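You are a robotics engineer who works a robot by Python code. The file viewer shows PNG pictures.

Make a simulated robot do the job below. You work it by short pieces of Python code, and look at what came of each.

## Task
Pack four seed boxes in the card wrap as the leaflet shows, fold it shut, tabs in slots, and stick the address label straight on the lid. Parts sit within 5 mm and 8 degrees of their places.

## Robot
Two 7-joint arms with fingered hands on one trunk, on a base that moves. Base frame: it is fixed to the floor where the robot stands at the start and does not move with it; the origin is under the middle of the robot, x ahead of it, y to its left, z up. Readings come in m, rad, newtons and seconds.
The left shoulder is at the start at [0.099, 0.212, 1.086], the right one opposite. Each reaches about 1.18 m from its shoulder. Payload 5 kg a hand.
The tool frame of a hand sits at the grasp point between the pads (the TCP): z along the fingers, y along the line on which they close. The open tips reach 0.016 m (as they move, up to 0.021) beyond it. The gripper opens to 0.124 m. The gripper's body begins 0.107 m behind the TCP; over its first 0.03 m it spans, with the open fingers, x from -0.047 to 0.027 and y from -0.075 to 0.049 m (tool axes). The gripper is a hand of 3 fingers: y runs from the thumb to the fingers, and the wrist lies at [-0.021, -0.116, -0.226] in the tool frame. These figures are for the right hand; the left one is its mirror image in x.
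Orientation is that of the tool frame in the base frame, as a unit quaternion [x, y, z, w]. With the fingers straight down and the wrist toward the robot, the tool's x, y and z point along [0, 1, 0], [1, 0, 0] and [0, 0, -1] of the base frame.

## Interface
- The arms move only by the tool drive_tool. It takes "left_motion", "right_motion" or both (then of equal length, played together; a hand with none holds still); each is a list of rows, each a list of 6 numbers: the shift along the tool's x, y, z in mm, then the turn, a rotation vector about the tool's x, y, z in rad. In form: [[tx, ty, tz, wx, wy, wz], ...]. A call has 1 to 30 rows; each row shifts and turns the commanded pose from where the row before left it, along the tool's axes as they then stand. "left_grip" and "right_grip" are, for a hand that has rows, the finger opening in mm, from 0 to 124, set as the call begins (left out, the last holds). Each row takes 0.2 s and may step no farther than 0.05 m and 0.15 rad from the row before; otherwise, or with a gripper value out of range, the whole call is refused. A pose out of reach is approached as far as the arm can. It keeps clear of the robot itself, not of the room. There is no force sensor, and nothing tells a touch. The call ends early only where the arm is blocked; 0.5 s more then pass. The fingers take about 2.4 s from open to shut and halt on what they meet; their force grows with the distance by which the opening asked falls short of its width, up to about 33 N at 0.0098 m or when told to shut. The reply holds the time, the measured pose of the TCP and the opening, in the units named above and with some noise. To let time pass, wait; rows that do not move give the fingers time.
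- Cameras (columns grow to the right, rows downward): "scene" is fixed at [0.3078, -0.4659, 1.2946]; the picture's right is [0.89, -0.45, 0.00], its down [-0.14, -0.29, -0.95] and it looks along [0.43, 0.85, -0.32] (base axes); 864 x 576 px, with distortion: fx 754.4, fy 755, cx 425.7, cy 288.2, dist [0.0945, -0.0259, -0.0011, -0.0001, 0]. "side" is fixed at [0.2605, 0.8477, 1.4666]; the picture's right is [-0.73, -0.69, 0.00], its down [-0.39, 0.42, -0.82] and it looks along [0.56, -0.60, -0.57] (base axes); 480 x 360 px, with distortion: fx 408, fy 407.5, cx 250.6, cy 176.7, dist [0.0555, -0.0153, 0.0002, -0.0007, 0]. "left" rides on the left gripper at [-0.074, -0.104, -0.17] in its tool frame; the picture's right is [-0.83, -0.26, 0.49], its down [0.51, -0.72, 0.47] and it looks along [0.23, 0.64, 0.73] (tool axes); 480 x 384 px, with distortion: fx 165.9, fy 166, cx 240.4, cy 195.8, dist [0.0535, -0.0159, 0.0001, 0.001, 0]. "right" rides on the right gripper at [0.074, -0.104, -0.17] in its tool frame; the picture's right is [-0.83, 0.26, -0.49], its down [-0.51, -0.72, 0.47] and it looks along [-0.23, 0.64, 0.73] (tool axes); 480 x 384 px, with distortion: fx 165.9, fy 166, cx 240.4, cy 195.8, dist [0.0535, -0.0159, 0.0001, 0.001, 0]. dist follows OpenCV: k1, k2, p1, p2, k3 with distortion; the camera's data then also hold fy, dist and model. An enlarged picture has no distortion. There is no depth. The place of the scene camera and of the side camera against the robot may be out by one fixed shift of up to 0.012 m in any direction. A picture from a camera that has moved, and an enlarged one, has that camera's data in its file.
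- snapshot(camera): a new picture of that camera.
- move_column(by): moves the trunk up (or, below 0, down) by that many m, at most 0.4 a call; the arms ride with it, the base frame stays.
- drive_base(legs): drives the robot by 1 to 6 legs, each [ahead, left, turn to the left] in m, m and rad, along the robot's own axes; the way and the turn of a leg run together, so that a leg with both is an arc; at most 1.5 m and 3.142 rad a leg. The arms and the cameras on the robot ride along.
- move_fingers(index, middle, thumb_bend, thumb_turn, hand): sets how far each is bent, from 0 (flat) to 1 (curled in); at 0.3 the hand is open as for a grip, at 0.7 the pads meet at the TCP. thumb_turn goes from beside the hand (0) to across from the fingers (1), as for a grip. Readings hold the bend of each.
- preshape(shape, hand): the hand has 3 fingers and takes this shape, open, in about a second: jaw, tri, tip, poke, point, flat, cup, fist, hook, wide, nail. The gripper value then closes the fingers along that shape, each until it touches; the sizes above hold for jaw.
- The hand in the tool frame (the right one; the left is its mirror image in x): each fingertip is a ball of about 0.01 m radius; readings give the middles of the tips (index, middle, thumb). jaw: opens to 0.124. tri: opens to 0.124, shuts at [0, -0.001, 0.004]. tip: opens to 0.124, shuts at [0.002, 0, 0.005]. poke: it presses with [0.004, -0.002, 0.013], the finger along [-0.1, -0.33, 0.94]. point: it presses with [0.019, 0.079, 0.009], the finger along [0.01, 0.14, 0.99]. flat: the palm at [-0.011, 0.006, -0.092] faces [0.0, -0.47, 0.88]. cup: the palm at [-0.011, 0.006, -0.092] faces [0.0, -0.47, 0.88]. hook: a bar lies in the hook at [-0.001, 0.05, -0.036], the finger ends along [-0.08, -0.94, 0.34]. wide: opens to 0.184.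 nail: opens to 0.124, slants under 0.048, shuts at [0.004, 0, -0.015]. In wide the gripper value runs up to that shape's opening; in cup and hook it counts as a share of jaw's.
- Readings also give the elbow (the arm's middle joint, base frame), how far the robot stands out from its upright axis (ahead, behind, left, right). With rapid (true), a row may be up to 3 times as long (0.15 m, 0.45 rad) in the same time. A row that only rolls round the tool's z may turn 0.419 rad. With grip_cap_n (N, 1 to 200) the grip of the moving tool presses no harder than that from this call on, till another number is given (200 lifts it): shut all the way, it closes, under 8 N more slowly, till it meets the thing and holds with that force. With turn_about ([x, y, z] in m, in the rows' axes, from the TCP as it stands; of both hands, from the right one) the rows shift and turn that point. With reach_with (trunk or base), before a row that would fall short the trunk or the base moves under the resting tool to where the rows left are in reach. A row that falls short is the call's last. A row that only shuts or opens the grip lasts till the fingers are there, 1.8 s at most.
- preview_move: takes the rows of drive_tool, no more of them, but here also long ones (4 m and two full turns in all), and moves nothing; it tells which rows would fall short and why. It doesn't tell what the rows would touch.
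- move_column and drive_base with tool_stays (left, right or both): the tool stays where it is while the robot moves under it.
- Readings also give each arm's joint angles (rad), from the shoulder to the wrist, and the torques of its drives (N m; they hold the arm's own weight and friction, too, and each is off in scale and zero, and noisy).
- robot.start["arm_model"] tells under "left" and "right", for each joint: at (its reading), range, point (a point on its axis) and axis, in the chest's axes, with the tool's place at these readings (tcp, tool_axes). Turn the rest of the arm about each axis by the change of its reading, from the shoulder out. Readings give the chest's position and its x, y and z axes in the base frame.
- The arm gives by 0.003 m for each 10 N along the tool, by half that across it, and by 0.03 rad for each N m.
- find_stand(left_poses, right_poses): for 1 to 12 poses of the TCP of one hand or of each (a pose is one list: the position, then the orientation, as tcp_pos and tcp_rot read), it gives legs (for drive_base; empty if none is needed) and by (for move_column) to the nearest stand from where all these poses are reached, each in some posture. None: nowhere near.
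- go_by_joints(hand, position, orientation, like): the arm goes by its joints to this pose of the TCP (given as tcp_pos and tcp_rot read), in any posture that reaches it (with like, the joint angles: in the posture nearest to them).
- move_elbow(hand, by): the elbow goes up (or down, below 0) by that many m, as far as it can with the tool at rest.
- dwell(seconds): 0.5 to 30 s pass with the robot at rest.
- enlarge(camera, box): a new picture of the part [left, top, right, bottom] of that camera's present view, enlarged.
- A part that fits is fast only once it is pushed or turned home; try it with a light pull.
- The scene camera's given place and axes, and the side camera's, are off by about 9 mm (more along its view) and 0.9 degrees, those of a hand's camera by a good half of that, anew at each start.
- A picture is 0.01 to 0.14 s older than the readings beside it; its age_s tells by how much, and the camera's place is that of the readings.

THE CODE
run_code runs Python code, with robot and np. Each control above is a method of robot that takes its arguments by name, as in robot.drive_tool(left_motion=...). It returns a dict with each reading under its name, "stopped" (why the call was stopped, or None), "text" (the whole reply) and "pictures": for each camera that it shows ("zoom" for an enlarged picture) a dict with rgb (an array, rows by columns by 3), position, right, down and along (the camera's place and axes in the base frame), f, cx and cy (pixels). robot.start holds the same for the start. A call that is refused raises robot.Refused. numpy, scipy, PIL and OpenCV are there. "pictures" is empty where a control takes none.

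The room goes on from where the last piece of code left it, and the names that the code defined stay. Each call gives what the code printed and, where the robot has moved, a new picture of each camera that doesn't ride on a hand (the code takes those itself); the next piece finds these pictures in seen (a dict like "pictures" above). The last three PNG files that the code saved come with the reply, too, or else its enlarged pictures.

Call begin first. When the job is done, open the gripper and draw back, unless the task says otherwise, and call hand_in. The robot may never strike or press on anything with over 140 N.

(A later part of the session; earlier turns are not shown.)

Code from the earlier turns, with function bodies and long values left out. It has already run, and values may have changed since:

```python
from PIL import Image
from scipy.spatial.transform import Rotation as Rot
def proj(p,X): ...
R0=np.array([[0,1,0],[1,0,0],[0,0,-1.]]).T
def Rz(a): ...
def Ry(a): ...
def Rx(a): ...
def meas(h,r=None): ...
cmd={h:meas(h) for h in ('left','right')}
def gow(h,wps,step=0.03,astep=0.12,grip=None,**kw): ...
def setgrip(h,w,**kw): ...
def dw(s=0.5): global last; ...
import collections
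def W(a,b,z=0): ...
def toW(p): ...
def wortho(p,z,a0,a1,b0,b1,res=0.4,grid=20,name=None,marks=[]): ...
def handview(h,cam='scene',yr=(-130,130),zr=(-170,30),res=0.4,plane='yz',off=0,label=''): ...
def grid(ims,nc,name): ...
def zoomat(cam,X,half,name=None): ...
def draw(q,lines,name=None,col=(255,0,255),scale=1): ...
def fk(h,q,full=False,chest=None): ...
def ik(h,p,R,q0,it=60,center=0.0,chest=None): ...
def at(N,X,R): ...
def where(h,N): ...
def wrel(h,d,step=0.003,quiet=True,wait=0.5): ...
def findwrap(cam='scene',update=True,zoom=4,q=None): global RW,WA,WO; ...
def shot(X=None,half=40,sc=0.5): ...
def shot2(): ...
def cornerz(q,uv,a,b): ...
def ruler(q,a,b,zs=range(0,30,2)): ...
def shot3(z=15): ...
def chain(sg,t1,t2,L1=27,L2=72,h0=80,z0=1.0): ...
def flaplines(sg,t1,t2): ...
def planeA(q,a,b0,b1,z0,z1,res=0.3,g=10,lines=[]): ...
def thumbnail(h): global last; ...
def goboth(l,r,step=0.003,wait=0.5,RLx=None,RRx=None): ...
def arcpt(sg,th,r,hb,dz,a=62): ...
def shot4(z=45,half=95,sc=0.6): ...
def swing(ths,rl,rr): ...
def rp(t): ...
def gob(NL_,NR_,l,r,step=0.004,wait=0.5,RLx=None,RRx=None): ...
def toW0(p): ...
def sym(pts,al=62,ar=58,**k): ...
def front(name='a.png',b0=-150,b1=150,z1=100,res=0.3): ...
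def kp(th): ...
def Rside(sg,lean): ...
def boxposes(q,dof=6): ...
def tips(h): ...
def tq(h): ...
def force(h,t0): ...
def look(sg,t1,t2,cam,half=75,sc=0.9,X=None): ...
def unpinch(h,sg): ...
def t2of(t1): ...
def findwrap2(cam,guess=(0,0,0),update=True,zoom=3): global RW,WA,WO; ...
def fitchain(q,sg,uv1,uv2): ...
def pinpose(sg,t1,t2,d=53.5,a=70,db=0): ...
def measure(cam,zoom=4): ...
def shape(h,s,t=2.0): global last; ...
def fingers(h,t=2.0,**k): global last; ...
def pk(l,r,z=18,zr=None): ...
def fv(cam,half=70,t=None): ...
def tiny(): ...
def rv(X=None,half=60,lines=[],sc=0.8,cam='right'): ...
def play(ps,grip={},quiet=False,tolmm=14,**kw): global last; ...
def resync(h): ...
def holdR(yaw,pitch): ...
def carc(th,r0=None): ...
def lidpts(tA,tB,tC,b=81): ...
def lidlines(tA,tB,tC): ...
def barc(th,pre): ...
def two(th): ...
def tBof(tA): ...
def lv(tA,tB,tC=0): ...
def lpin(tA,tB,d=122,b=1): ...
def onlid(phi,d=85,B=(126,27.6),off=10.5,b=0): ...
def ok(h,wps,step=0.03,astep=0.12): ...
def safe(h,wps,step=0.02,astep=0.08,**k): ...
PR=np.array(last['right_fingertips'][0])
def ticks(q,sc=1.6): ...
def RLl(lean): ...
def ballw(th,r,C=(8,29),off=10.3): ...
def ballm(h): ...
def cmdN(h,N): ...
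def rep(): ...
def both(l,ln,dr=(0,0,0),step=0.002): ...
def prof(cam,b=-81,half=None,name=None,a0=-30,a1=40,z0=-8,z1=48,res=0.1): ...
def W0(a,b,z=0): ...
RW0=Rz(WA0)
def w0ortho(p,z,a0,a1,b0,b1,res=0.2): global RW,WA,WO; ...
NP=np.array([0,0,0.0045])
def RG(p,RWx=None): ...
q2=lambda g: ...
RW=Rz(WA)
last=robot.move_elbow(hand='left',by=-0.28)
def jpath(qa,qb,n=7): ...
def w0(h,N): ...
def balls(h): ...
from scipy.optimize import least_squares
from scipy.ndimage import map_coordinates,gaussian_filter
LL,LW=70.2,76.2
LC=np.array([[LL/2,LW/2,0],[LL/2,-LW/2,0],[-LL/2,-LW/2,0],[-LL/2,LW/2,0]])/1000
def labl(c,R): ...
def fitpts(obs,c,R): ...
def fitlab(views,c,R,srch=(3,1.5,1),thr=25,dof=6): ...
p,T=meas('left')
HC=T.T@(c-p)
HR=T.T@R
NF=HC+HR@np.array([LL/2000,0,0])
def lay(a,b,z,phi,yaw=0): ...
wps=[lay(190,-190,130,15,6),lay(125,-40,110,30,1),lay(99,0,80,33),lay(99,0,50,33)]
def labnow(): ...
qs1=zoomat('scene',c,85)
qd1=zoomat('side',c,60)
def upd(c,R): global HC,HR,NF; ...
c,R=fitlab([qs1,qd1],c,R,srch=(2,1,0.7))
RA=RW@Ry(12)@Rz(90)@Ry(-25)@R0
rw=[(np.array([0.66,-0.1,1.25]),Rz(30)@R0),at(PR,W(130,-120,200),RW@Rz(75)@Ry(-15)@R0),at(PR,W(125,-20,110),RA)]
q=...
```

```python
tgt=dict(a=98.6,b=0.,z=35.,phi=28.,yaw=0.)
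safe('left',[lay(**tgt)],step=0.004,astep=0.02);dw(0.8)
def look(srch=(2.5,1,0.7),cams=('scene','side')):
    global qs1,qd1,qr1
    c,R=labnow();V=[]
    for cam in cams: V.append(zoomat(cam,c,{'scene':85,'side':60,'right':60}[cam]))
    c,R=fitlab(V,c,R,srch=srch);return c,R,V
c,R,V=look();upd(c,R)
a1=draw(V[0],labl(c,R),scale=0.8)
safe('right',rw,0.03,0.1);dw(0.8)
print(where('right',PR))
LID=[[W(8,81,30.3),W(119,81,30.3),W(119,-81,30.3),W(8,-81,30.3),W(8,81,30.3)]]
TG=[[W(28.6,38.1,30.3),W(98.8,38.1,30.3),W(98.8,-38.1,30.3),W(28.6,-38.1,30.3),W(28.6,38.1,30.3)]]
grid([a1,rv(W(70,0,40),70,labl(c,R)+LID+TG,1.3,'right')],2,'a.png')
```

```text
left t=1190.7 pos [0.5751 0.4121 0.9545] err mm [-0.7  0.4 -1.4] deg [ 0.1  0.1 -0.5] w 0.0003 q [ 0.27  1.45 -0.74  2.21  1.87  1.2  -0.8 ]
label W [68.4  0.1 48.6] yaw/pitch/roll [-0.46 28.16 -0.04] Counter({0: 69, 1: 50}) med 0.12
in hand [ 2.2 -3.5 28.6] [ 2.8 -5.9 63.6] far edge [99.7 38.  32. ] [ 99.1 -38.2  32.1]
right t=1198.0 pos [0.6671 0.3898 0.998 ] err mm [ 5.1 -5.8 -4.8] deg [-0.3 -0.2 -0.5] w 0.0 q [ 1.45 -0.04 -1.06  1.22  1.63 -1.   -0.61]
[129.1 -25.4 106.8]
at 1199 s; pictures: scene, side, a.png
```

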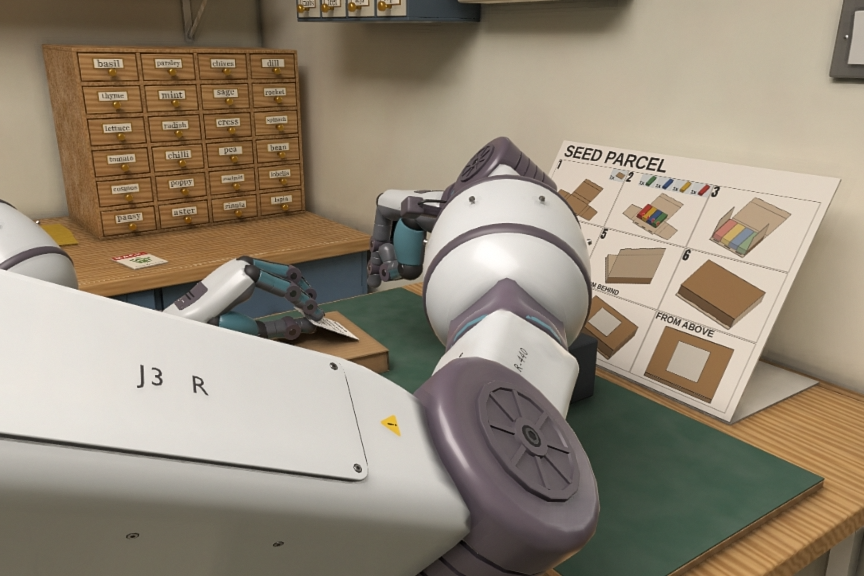

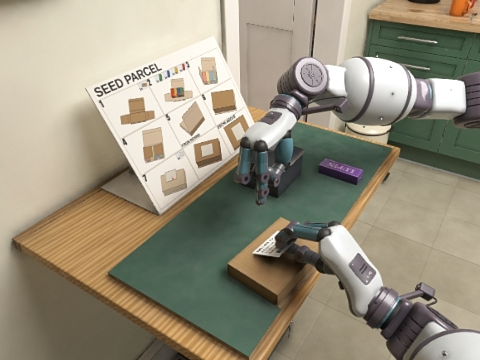

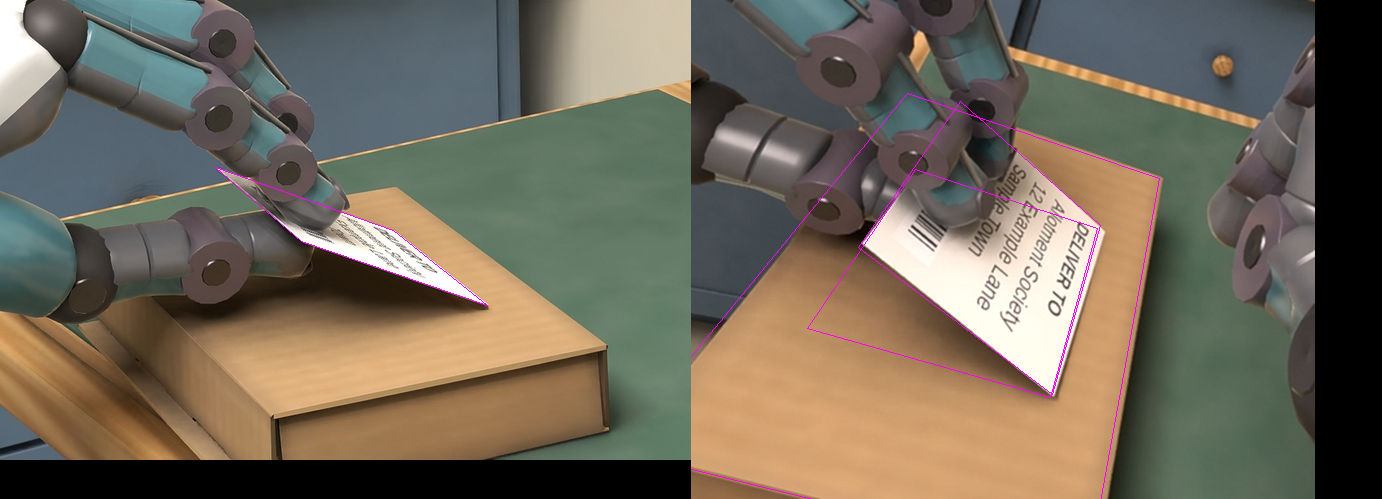

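```python
resync('right')
safe('right',[at(PR,W(105,0,70),RA)],0.01);dw(0.6);print(where('right',PR))
c,R,V=look(cams=('scene','side','right'))
print(toW(c+R@LC[0]).round(1),toW(c+R@LC[1]).round(1))
def nudge(d,yaw=0,about=None):
    p,T=cmd['left'];X=p+T@NF;T2=Rz(yaw)@T;gow('left',[at(NF,X+RW@np.array(d,float)/1000,T2)],0.001,0.01,quiet=True);dw(0.7)
nudge([-0.6,0,-1.8],0.4)
c,R,V=look(cams=('scene','side','right'))
print(toW(c+R@LC[0]).round(1),toW(c+R@LC[1]).round(1))
grid([draw(V[0],labl(c,R),scale=0.8),draw(V[2],labl(c,R)+LID+TG,scale=1.3)],2,'a.png')
```

```text
resync right [ 0.3  3.  -0.2]
right t=1200.9 pos [0.6407 0.4122 0.9626] err mm [-0.1 -2.1 -0.2] deg [0.3 0.2 0. ] w 0.0 q [ 1.47 -0.03 -1.21  1.22  1.74 -0.87 -0.64]
[104.8  -2.3  69.7]
label W [68.1  0.6 49.8] yaw/pitch/roll [-1.53 27.98 -1.62] Counter({0: 65, 1: 48, 2: 34}) med 0.09
[99.6 37.8 32.4] [ 98.6 -38.4  34.3]
label W [70.2  1.6 47.3] yaw/pitch/roll [-1.   27.91 -1.41] Counter({2: 66, 0: 64, 1: 44}) med 0.11
[101.5  39.1  30.1] [101.  -37.1  31.7]
at 1203 s; pictures: scene, side, a.png
```

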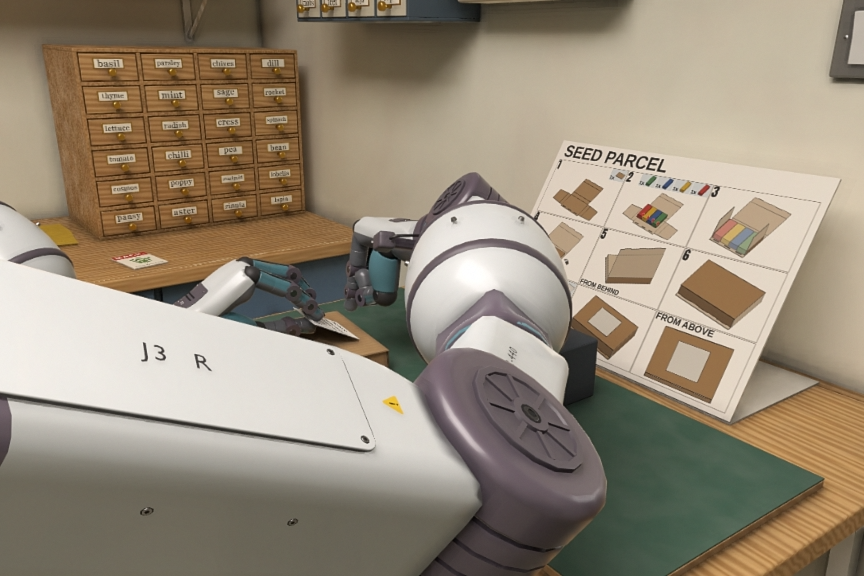

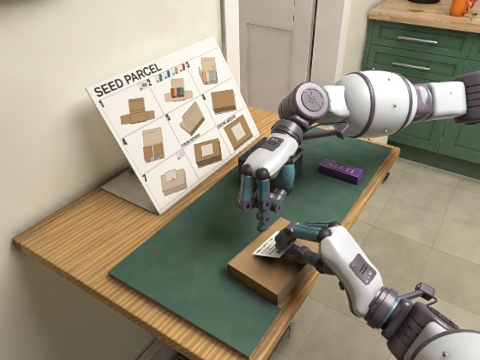

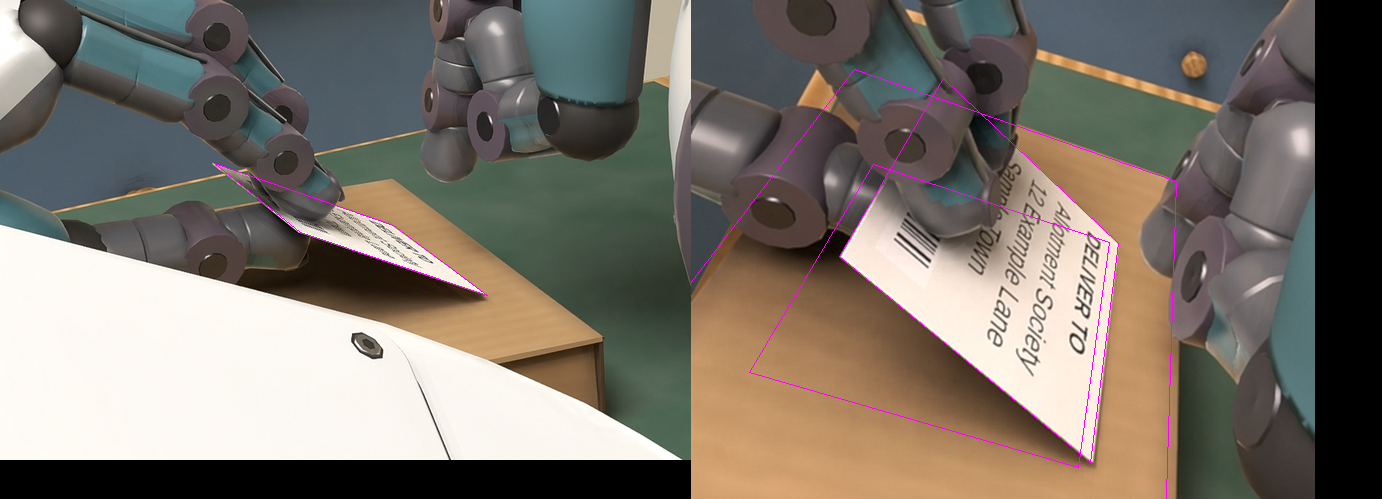

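```python
nudge([-2.0,-0.8,0],0.3)
c,R,V=look(cams=('scene','side'))
print(toW(c+R@LC[0]).round(1),toW(c+R@LC[1]).round(1))
V.append(zoomat('right',W(90,0,30),75))
grid([wortho(x,30.3,50,135,-95,95,0.2,10,marks=[[(98.8,38.1),(98.8,-38.1)],[(119,81),(119,-81)]]) for x in V],1,'a.png')
```

```text
label W [66.4 -0.7 48.5] yaw/pitch/roll [-0.72 27.76 -1.42] Counter({0: 64, 1: 46}) med 0.09
[97.5 37.  31.3] [ 97.4 -39.2  33. ]
at 1204 s; pictures: scene, side, a.png
```

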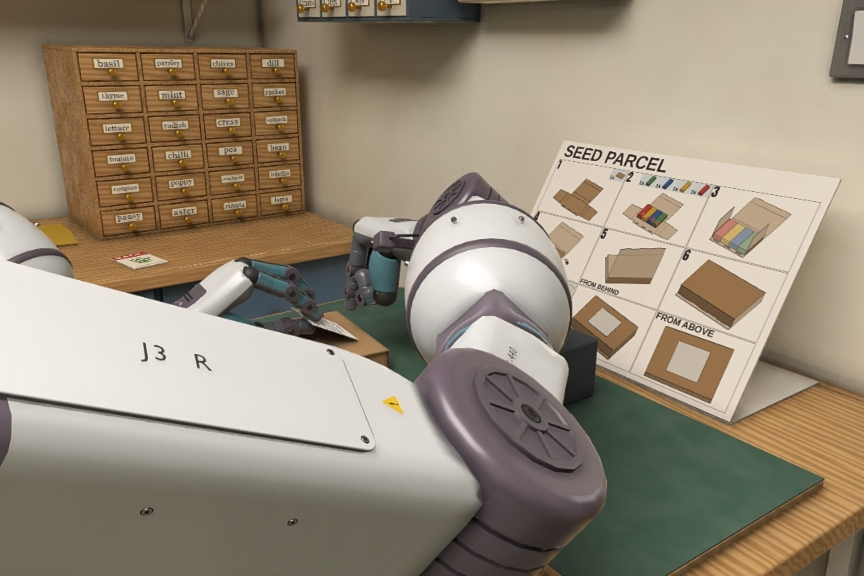

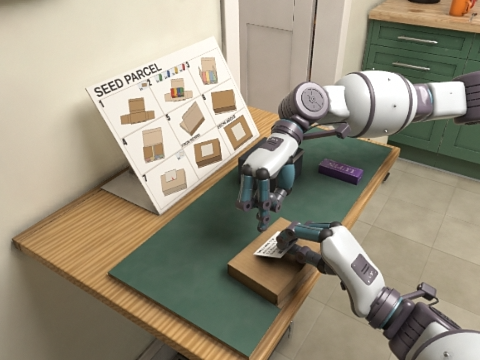

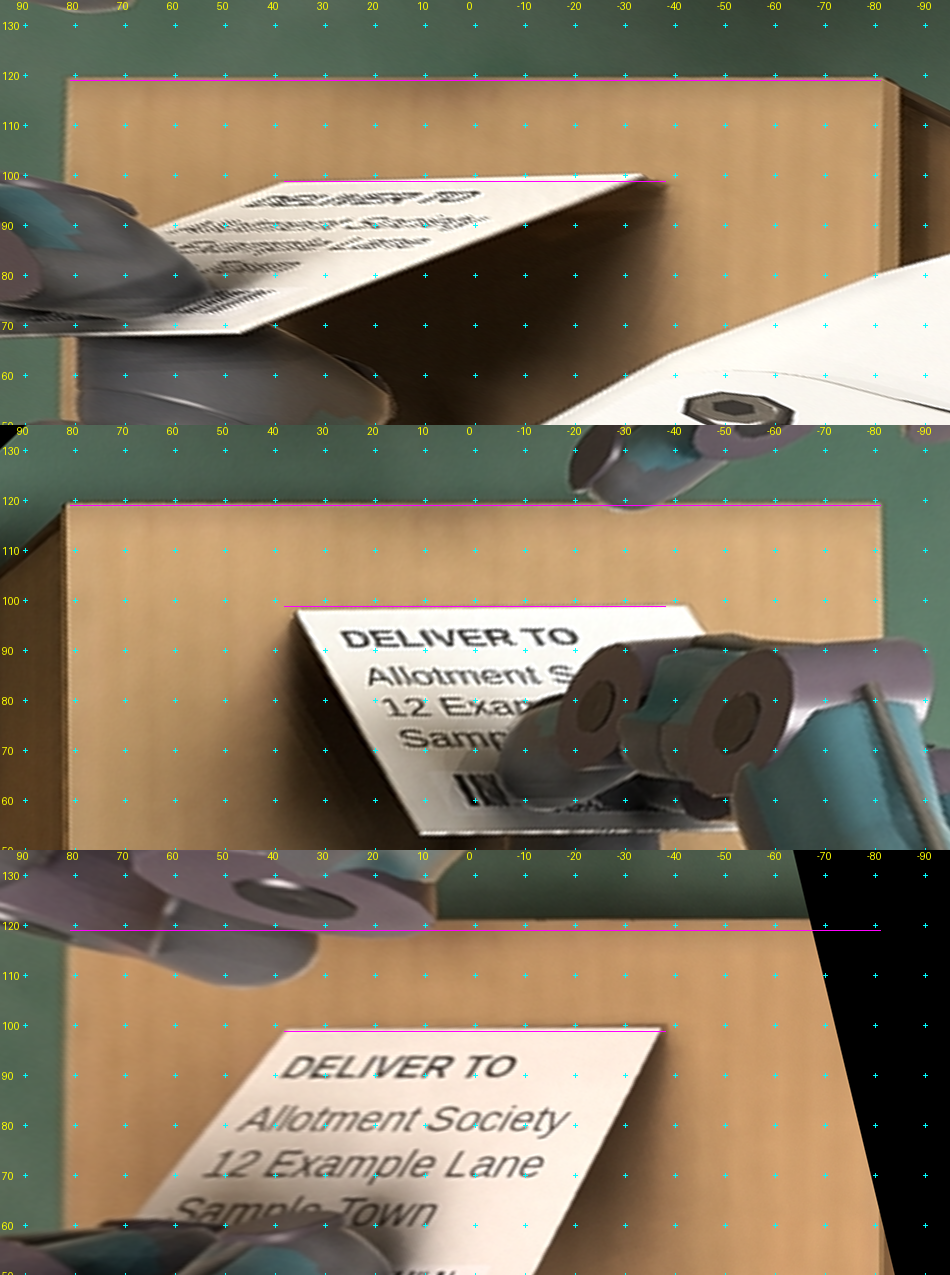

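```python
nudge([1.0,0.6,-1.2],0)
c,R,V=look(cams=('scene','side'))
fe=(toW(c+R@LC[0])+toW(c+R@LC[1]))/2;print(toW(c+R@LC[0]).round(1),toW(c+R@LC[1]).round(1))
safe('right',[at(PR,W(94,2,52),RA)],0.005);dw(0.8)
ts=[]
for i in range(3): dw(0.5);ts.append(tq('right'))
t0r=np.mean(ts,0)
print(where('right',PR),ballm('right'))
c,R,V=look(cams=('scene','side'))
print(toW(c+R@LC[0]).round(1),toW(c+R@LC[1]).round(1))
m=meas('right');bl=[[m[0]+m[1]@PR]]
grid([draw(V[0],labl(c,R)+bl,scale=0.8),draw(V[1],labl(c,R)+bl,scale=1.3)],2,'a.png')
```

```text
label W [67.1  0.1 47.2] yaw/pitch/roll [-0.64 25.88 -1.09] Counter({0: 63, 1: 51}) med 0.13
[98.8 37.8 31.3] [ 98.6 -38.4  32.6]
right t=1207.2 pos [0.6286 0.4147 0.9436] err mm [-1.1 -0.9 -1.2] deg [0.3 0.2 0. ] w 0.0 q [ 1.44 -0.02 -1.22  1.24  1.72 -0.85 -0.64]
[92.9  1.  51.1] [91.4  0.6 50.1]
label W [67.3  0.  47.1] yaw/pitch/roll [-0.58 25.87 -1.11] Counter({0: 57, 1: 45}) med 0.12
[98.9 37.8 31.2] [ 98.8 -38.4  32.5]
at 1209 s; pictures: scene, side, a.png
```

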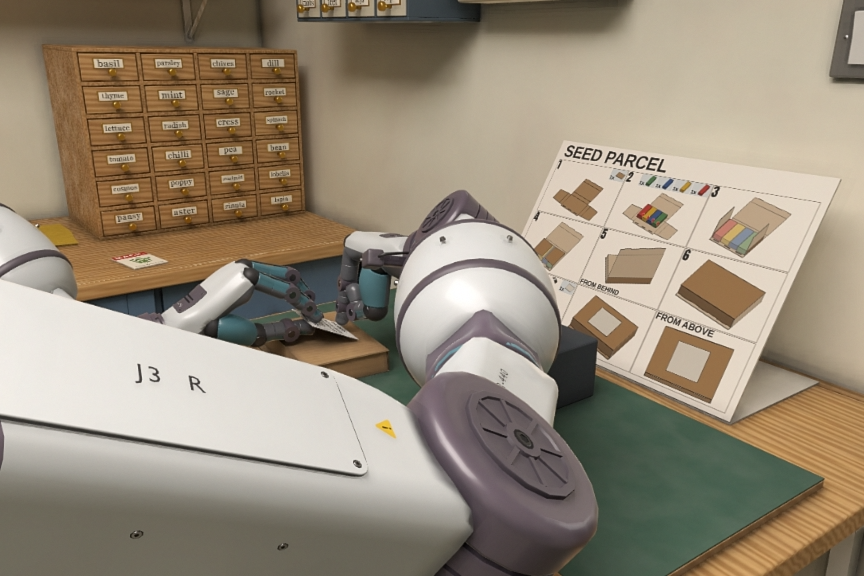

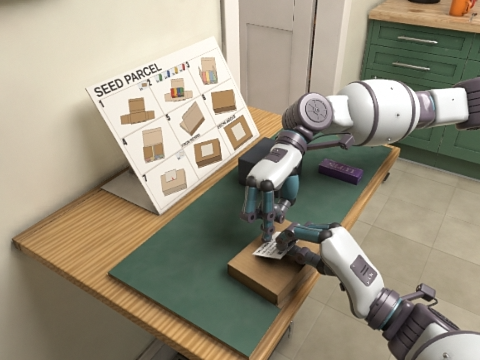

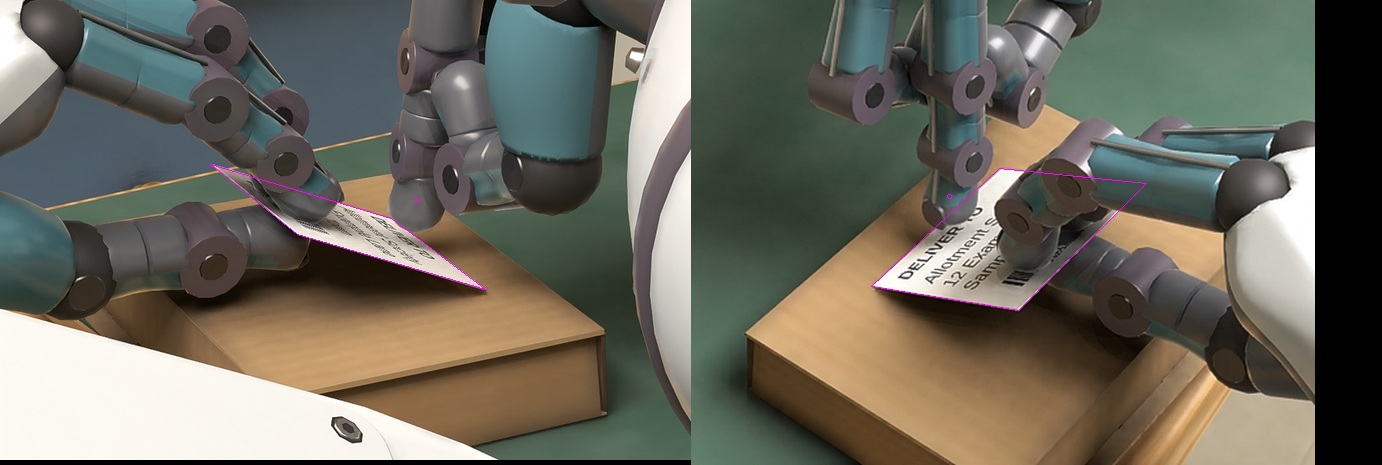

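```python
for i in range(10):
    wrel('right',[0.15 if i<4 else 0,0,-1.2])
    f=force('right',t0r);print(where('right',PR),cmdN('right',PR).round(1),f)
    if f[2]>3.5 and i>3: break
c,R,V=look(cams=('scene','side'))
print(toW(c+R@LC[0]).round(1),toW(c+R@LC[1]).round(1))
m=meas('right');bl=[[m[0]+m[1]@PR]]
grid([draw(V[0],labl(c,R)+bl,scale=0.8),draw(V[1],labl(c,R)+bl,scale=1.3)],2,'a.png')
```

```text
[93.5  0.3 50.8] [94.1  2.  50.8] [-0.6 -0.2 -0. ]
[92.6  0.9 49.4] [94.3  2.  49.6] [ 0.1 -1.  -0.4]
[93.9  2.7 46.8] [94.5  2.  48.4] [-0.2 -0.4 -0.3]
[94.   2.7 46.9] [94.6  2.  47.2] [-0.1 -0.8  0.6]
[95.2  2.  45.2] [94.6  2.  46. ] [ 0.3 -0.1  0.4]
[95.4  2.  44.9] [94.6  2.  44.8] [ 1.2 -0.4  3.1]
[95.5  1.2 45. ] [94.6  2.  43.6] [1.7 1.2 2.7]
[95.5  0.9 44.6] [94.6  2.  42.4] [ 0.2 -1.3  4.2]
label W [66.5 -0.1 46.6] yaw/pitch/roll [-0.81 26.53  0.22] Counter({0: 50, 1: 42}) med 0.10
[98.5 37.5 31. ] [ 97.3 -38.7  30.8]
at 1217 s; pictures: scene, side, a.png
```

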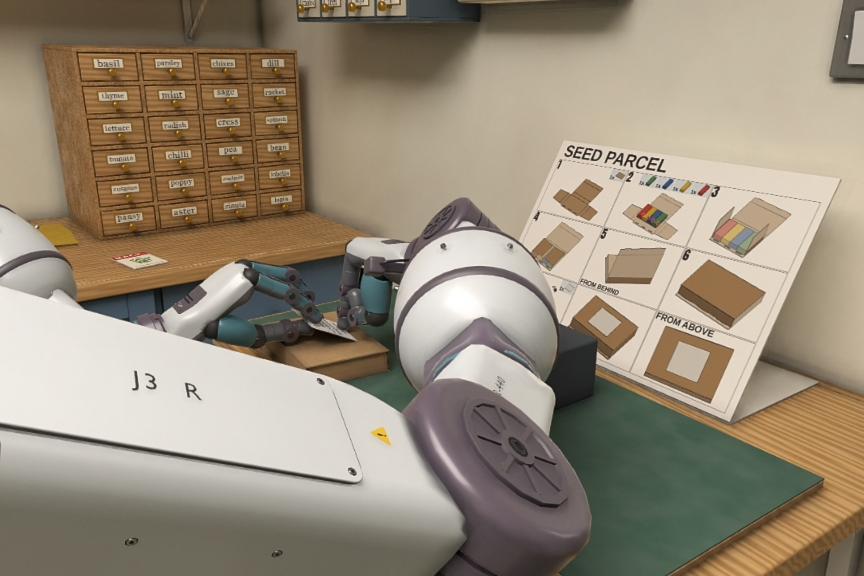

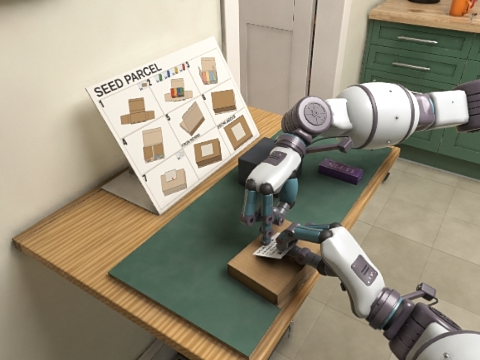

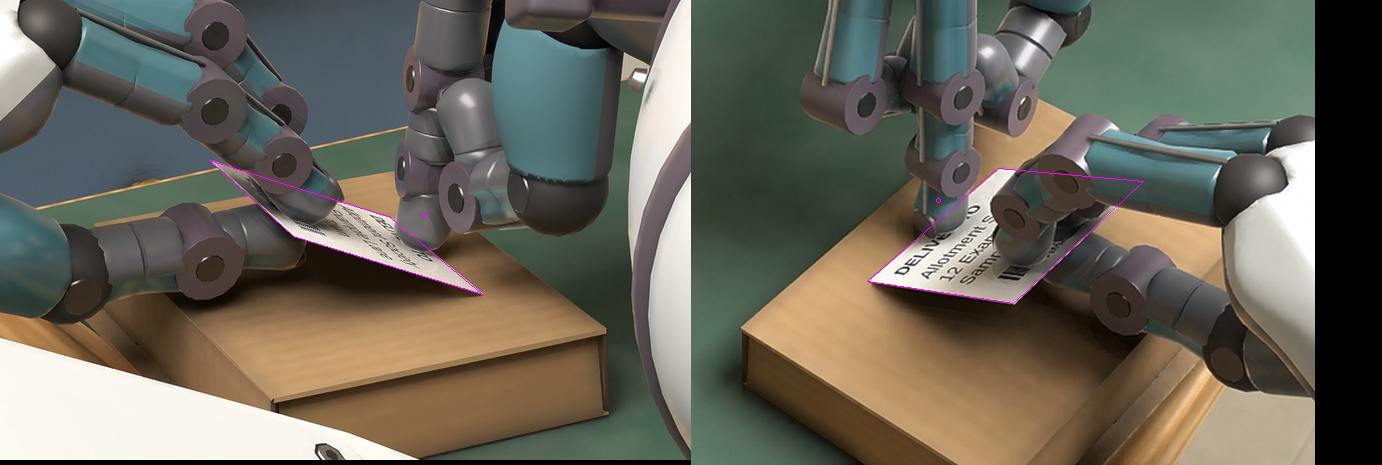

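```python
setgrip('left',7,grip_cap_n=7);dw(1.0)
print(last['left_gripper_width'],tips('left'),force('right',t0r))
V=[zoomat('scene',c,85),zoomat('side',c,60)]
c,R=fitlab(V,c+np.array([0,0,-0.002]),R@Ry(-3),srch=(3,1.5,0.7))
print(toW(c+R@LC[0]).round(1),toW(c+R@LC[1]).round(1))
grid([draw(V[0],labl(c,R),scale=0.8),draw(V[1],labl(c,R),scale=1.3)],2,'a.png')
```

```text
left t=1218.6 pos [0.5736 0.4109 0.951 ] err mm [-0.7  0.1 -1.9] deg [-0.1 -0.3 -0. ] w 0.0076 q [ 0.26  1.43 -0.74  2.21  1.87  1.22 -0.82]
0.0061 [[-8.9, 10.9, 4.6], [16.1, 11.8, 3.9], [-0.1, -11.7, 3.9]] [ 1.5 -1.1  3.9]
label W [66.1 -0.1 46. ] yaw/pitch/roll [-0.67 25.47  0.32] Counter({0: 55, 1: 42}) med 0.10
[98.3 37.6 31.1] [ 97.3 -38.6  30.7]
at 1220 s; pictures: scene, side, a.png
```

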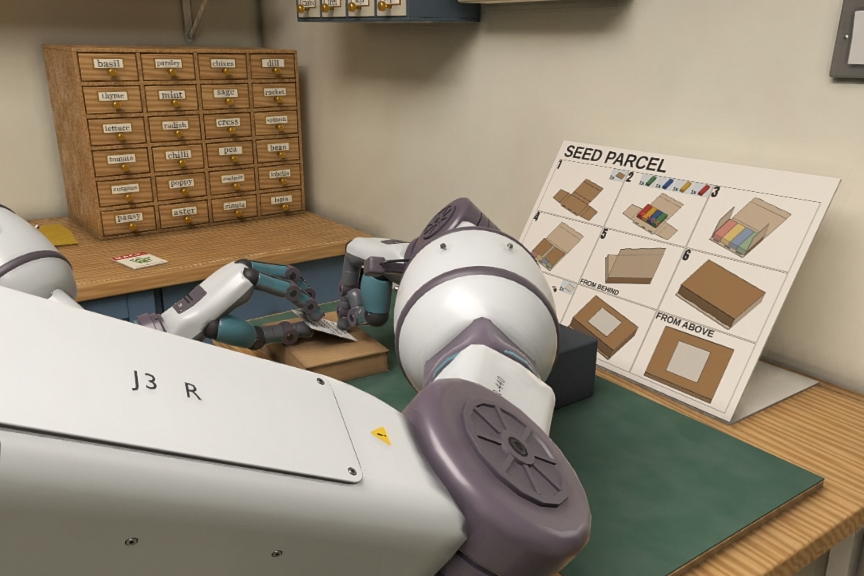

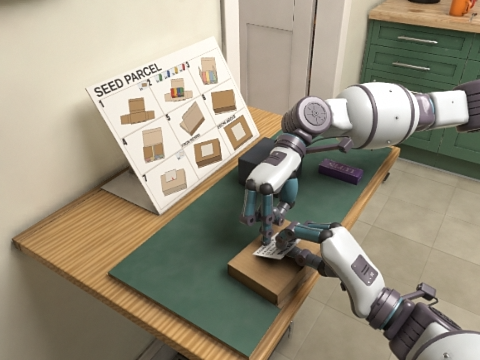

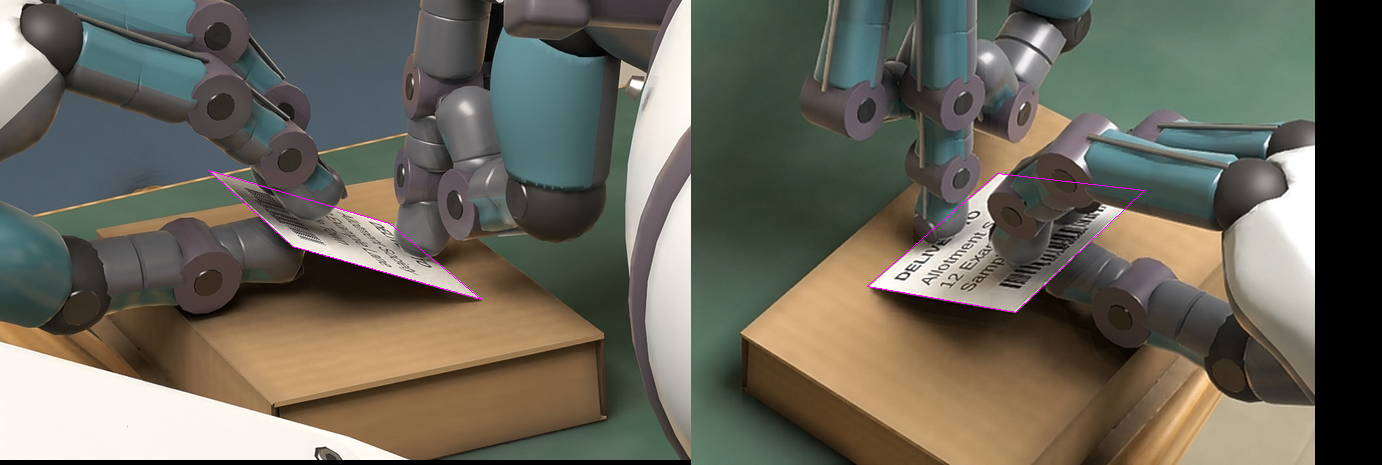

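```python
def both2(dl,dr,n):
    lp=(cmd['left'][0]+RW@np.array(dl,float)/1000,cmd['left'][1]);rp=(cmd['right'][0]+RW@np.array(dr,float)/1000,cmd['right'][1])
    ps={'left':[(cmd['left'][0]+(lp[0]-cmd['left'][0])*(i+1)/n,lp[1]) for i in range(n)],'right':[(cmd['right'][0]+(rp[0]-cmd['right'][0])*(i+1)/n,rp[1]) for i in range(n)]}
    play(ps,quiet=True);dw(0.6);print(where('left',NP),where('right',PR),force('right',t0r))
def refit(dphi):
    global c,R,V
    X=c+R@np.array([LL/2000,0,0]);R2=R@Ry(dphi);c2=X-R2@np.array([LL/2000,0,0])
    V=[zoomat('scene',c,85),zoomat('side',c,60)]
    c,R=fitlab(V,c2,R2,srch=(4,2,1,0.7));print(toW(c+R@LC[0]).round(1),toW(c+R@LC[1]).round(1))
    grid([draw(V[0],labl(c,R),scale=0.8),draw(V[1],labl(c,R),scale=1.3)],2,'a.png')
both2([-10,0,0],[0,0,-0.6],8);refit(-3.5)
```

```text
[38.3 -2.4 59.5] [94.   0.2 43.7] [ 0.1 -1.5  3.4]
label W [65.  -0.1 44.8] yaw/pitch/roll [-0.95 23.27  0.28] Counter({0: 58, 1: 49}) med 0.10
[97.9 37.5 31.1] [ 96.5 -38.7  30.8]
at 1222 s; pictures: scene, side, a.png
```

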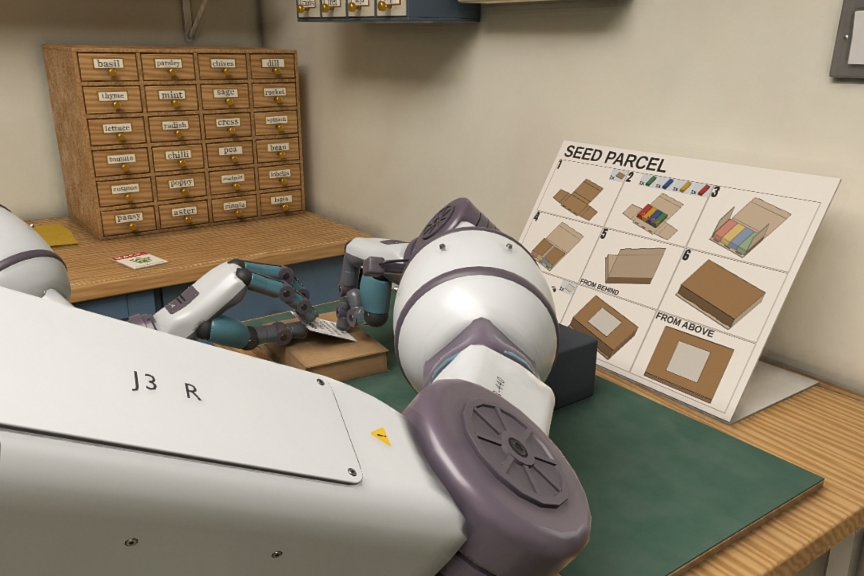

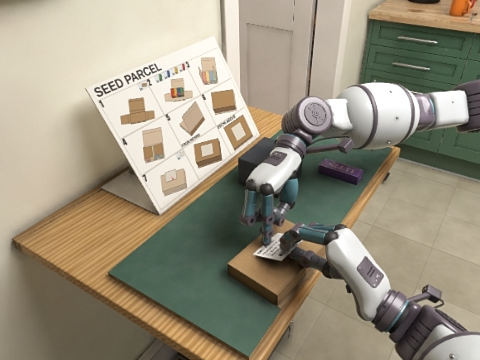

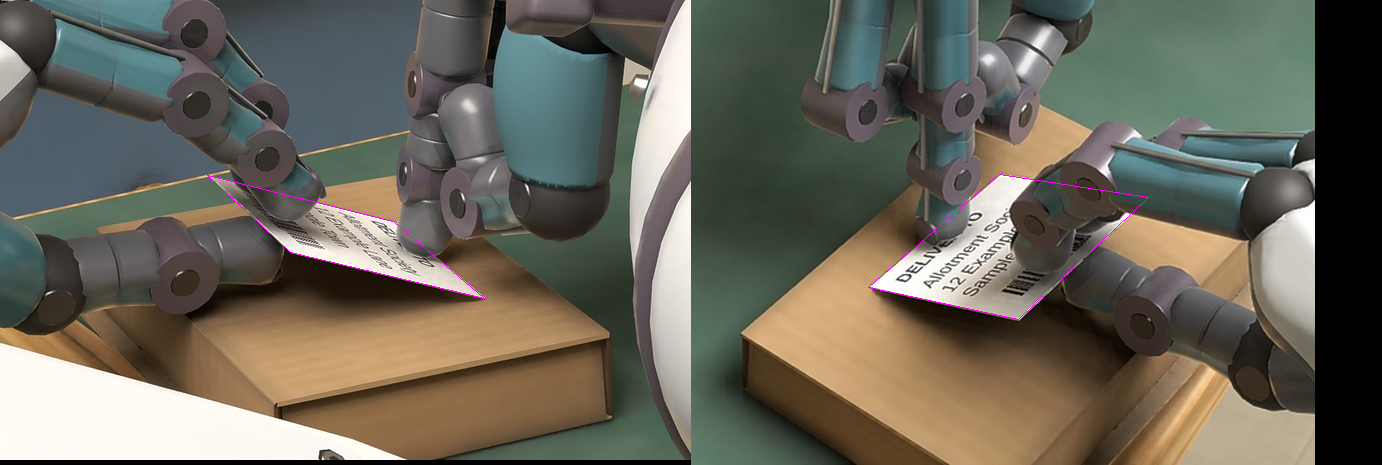

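```python
both2([-6,0,0],[0.8,0,-0.6],6);refit(-3)
```

```text
[32.2 -2.2 59.3] [95.1  2.5 42.6] [ 0.6 -2.3  5.3]
label W [64.5  0.1 43.3] yaw/pitch/roll [-1.1  20.71  0.16] Counter({0: 58, 1: 48}) med 0.11
[98.1 37.6 31. ] [ 96.6 -38.6  30.8]
at 1225 s; pictures: scene, side, a.png
```

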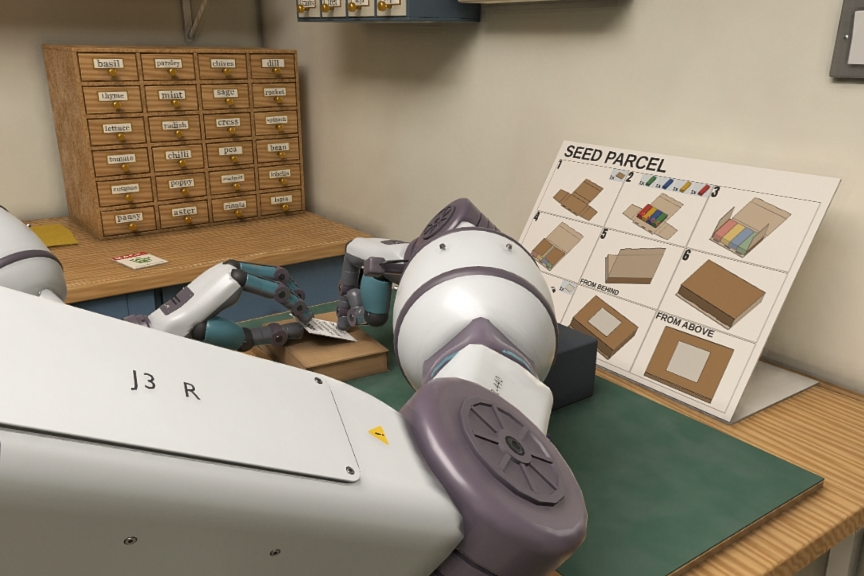

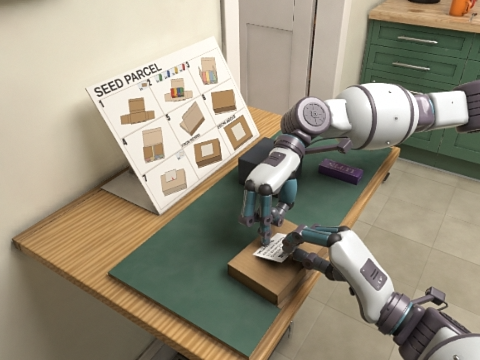

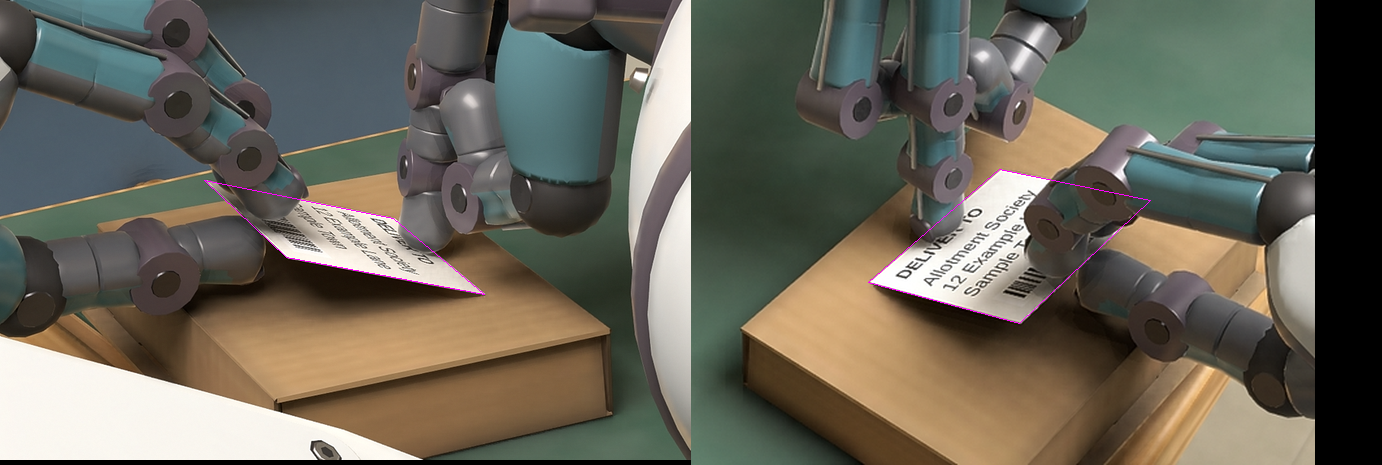

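```python
both2([-8,0,0],[0.3,0,-0.5],8);both2([-18,0,2],[0,0,-0.5],10);refit(-20.7)
print(ok('left',[(cmd['left'][0]+RW@np.array([0,0.1,0.1]),cmd['left'][1])])[:200])
```

```text
[24.5 -1.7 59.5] [95.3  3.5 41.3] [-0.9 -1.9  0.7]
[ 6.7 -1.7 59.8] [95.3  3.6 41.2] [ 0.1 -0.7  0.7]
numpy/_core/fromnumeric.py:3860: RuntimeWarning: Mean of empty slice.
  return _methods._mean(a, axis=axis, dtype=dtype,
numpy/_core/_methods.py:144: RuntimeWarning: invalid value encountered in scalar divide
  ret = ret.dtype.type(ret / rcount)
label W [62.2  0.2 30.9] yaw/pitch/roll [-1.16  0.01  0.15] Counter() med nan
[98.1 37.6 31. ] [ 96.6 -38.6  30.8]
every row is in reach
at 1230 s; pictures: scene, side, a.png
```

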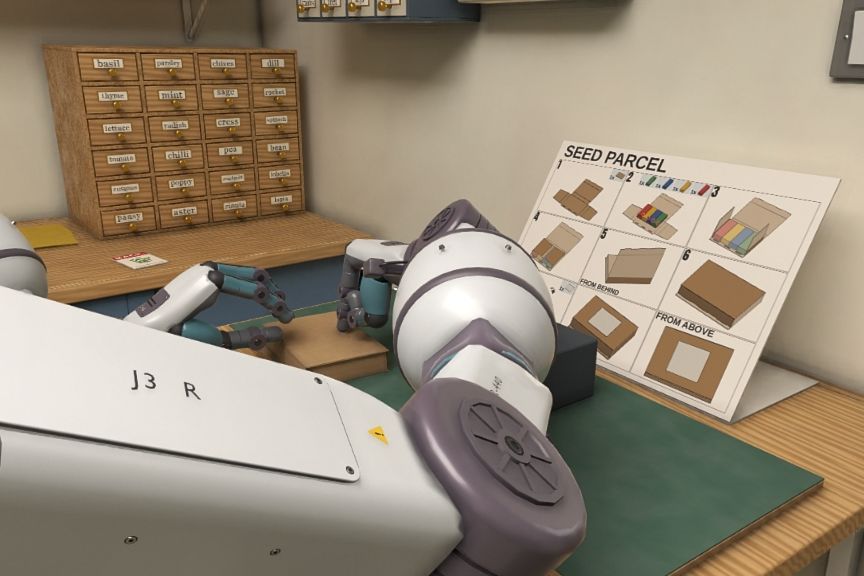

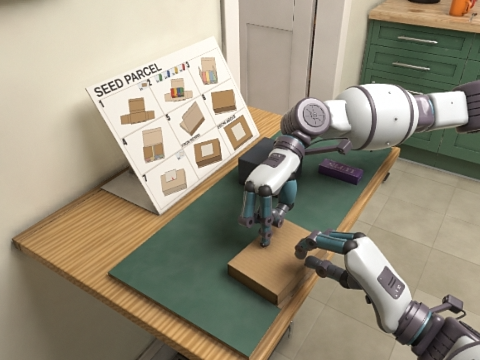

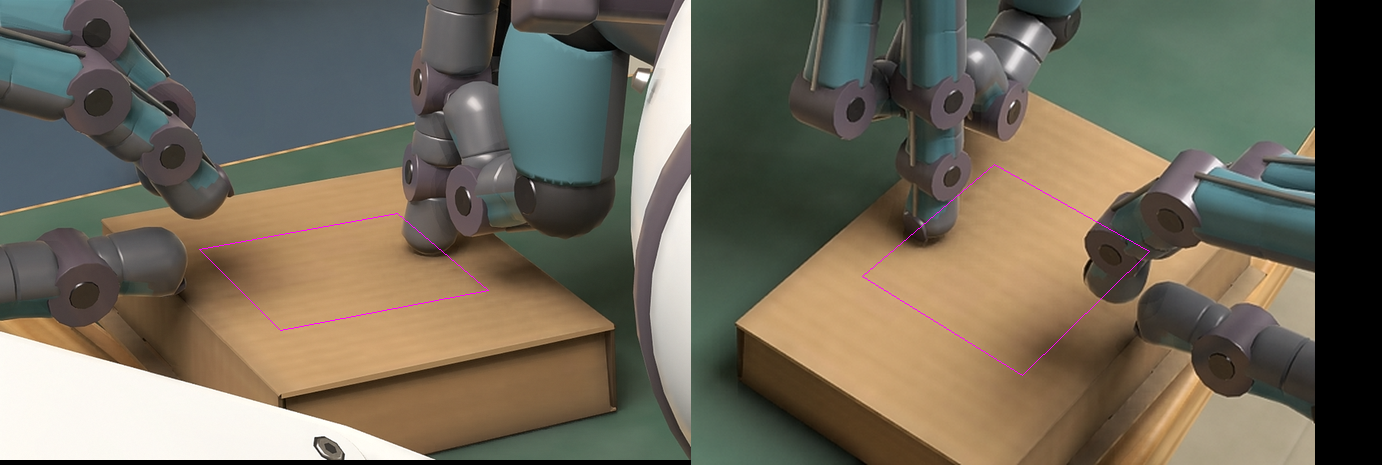

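```python
a=Image.fromarray(robot.snapshot(camera='right')['pictures']['right']['rgb']).resize((720,576))
b=Image.fromarray(robot.snapshot(camera='left')['pictures']['left']['rgb']).resize((720,576))
grid([a,b],2,'a.png')
a=rv(W(65,-50,28),60,[],1.5,'right');b=rv(W(30,-40,25),50,[],1.5,'left')
grid([a,b],2,'b.png')
a=draw(zoomat('scene',W(65,-81,25),60),[],scale=0.8);b=draw(zoomat('side',W(65,60,25),42),[],scale=1.4)
grid([a,b],2,'c.png')
```

```text
at 1230 s; pictures: a.png, b.png, c.png
```

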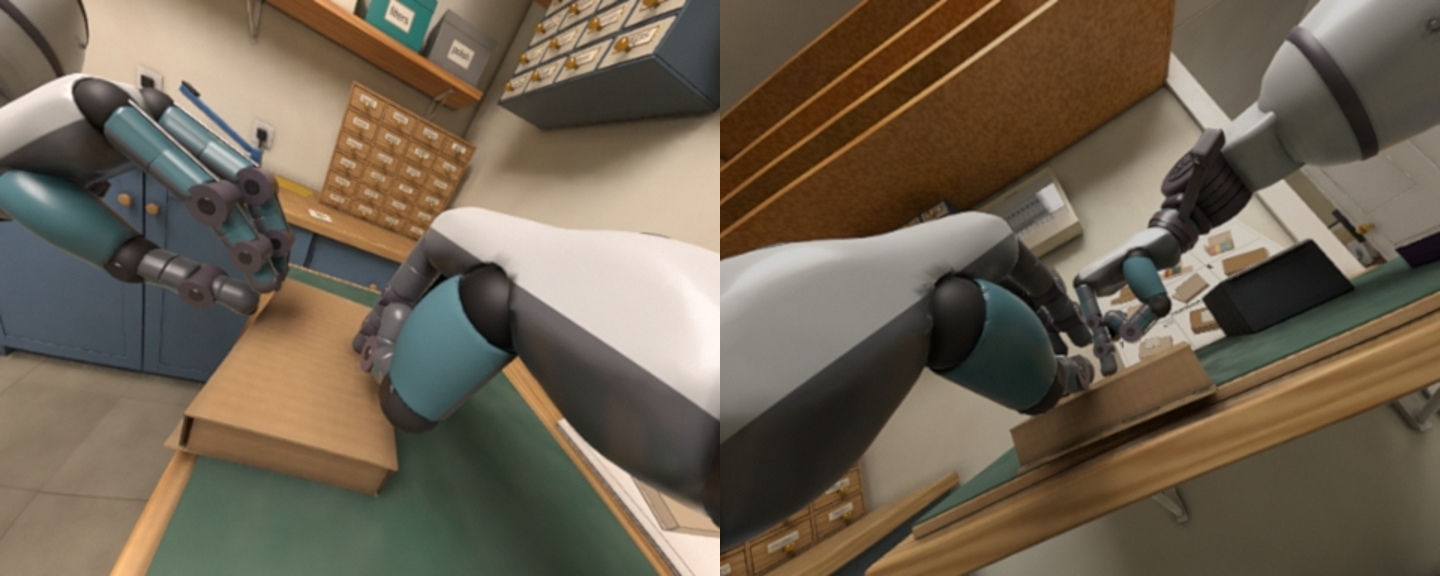

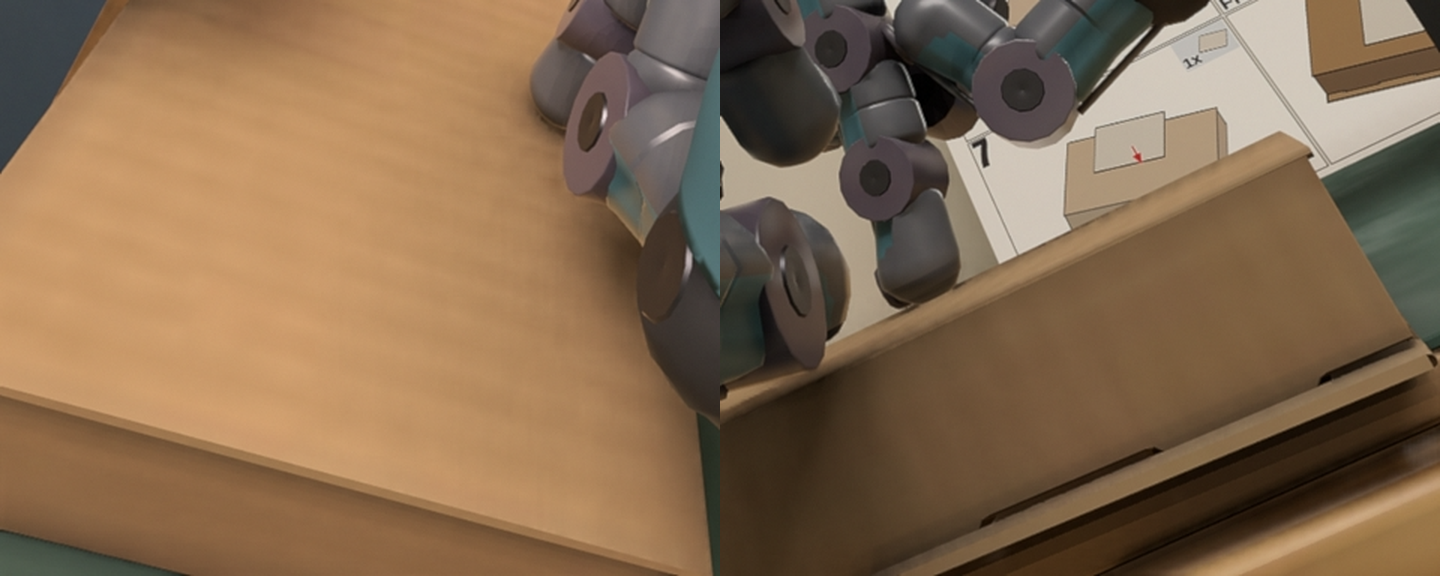

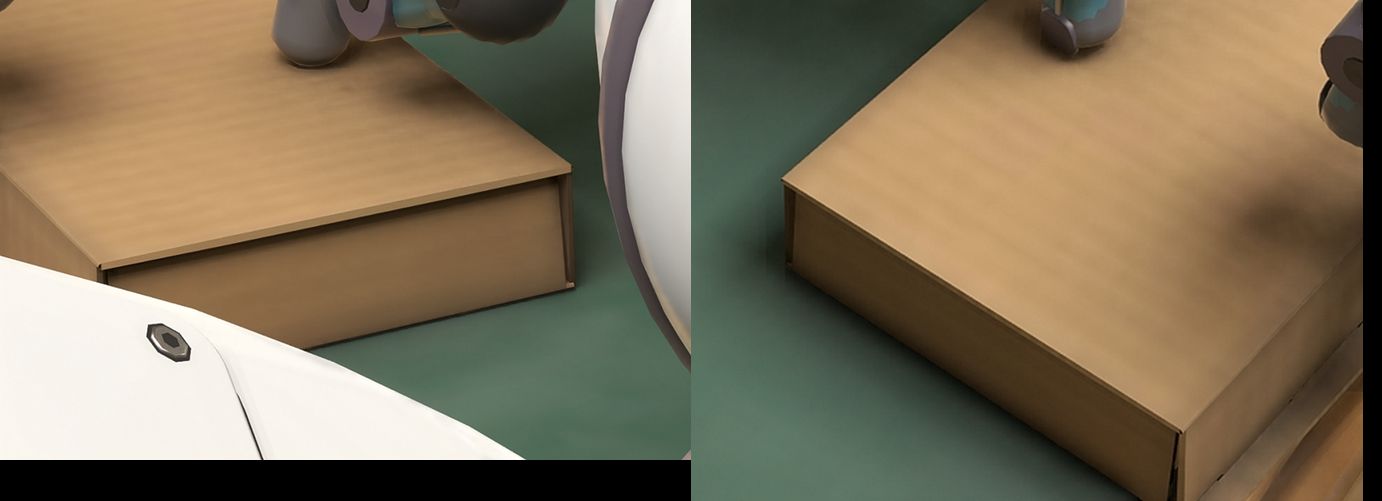

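```python
wrel('right',[0,0,30],step=0.005)
safe('left',[(cmd['left'][0]+RW@np.array([0,0,0.03]),cmd['left'][1]),at(NP,W(50,0,160),RG(45,RW))],step=0.015);dw(0.5)
safe('right',[at(PR,W(125,-20,110),RA),at(PR,W(130,-120,200),RW@Rz(75)@Ry(-15)@R0),(np.array([0.66,-0.1,1.25]),Rz(30)@R0),(np.array([0.62,-0.38,1.2]),R0)],0.03,0.1);dw(0.5)
a=Image.fromarray(robot.snapshot(camera='right')['pictures']['right']['rgb']).resize((720,576))
b=Image.fromarray(robot.snapshot(camera='left')['pictures']['left']['rgb']).resize((720,576))
grid([a,b],2,'a.png')
draw(zoomat('scene',W(60,0,20),75),[]).save('b.png')
```

```text
left t=1234.4 pos [0.5794 0.4114 1.0509] err mm [ 1.4 -1.9 -3.5] deg [-0.1  0.3 -0. ] w 0.0082 q [ 0.38  1.86 -0.61  2.46  2.56  1.   -0.92]
right t=1242.6 pos [ 0.6216 -0.3773  1.1963] err mm [ 1.6  2.7 -3.7] deg [ 0.3  0.3 -0. ] w 0.0 q [ 1.97  1.38 -1.25  2.14  1.31 -1.38  0.77]
at 1243 s; pictures: scene, side, a.png, b.png
```

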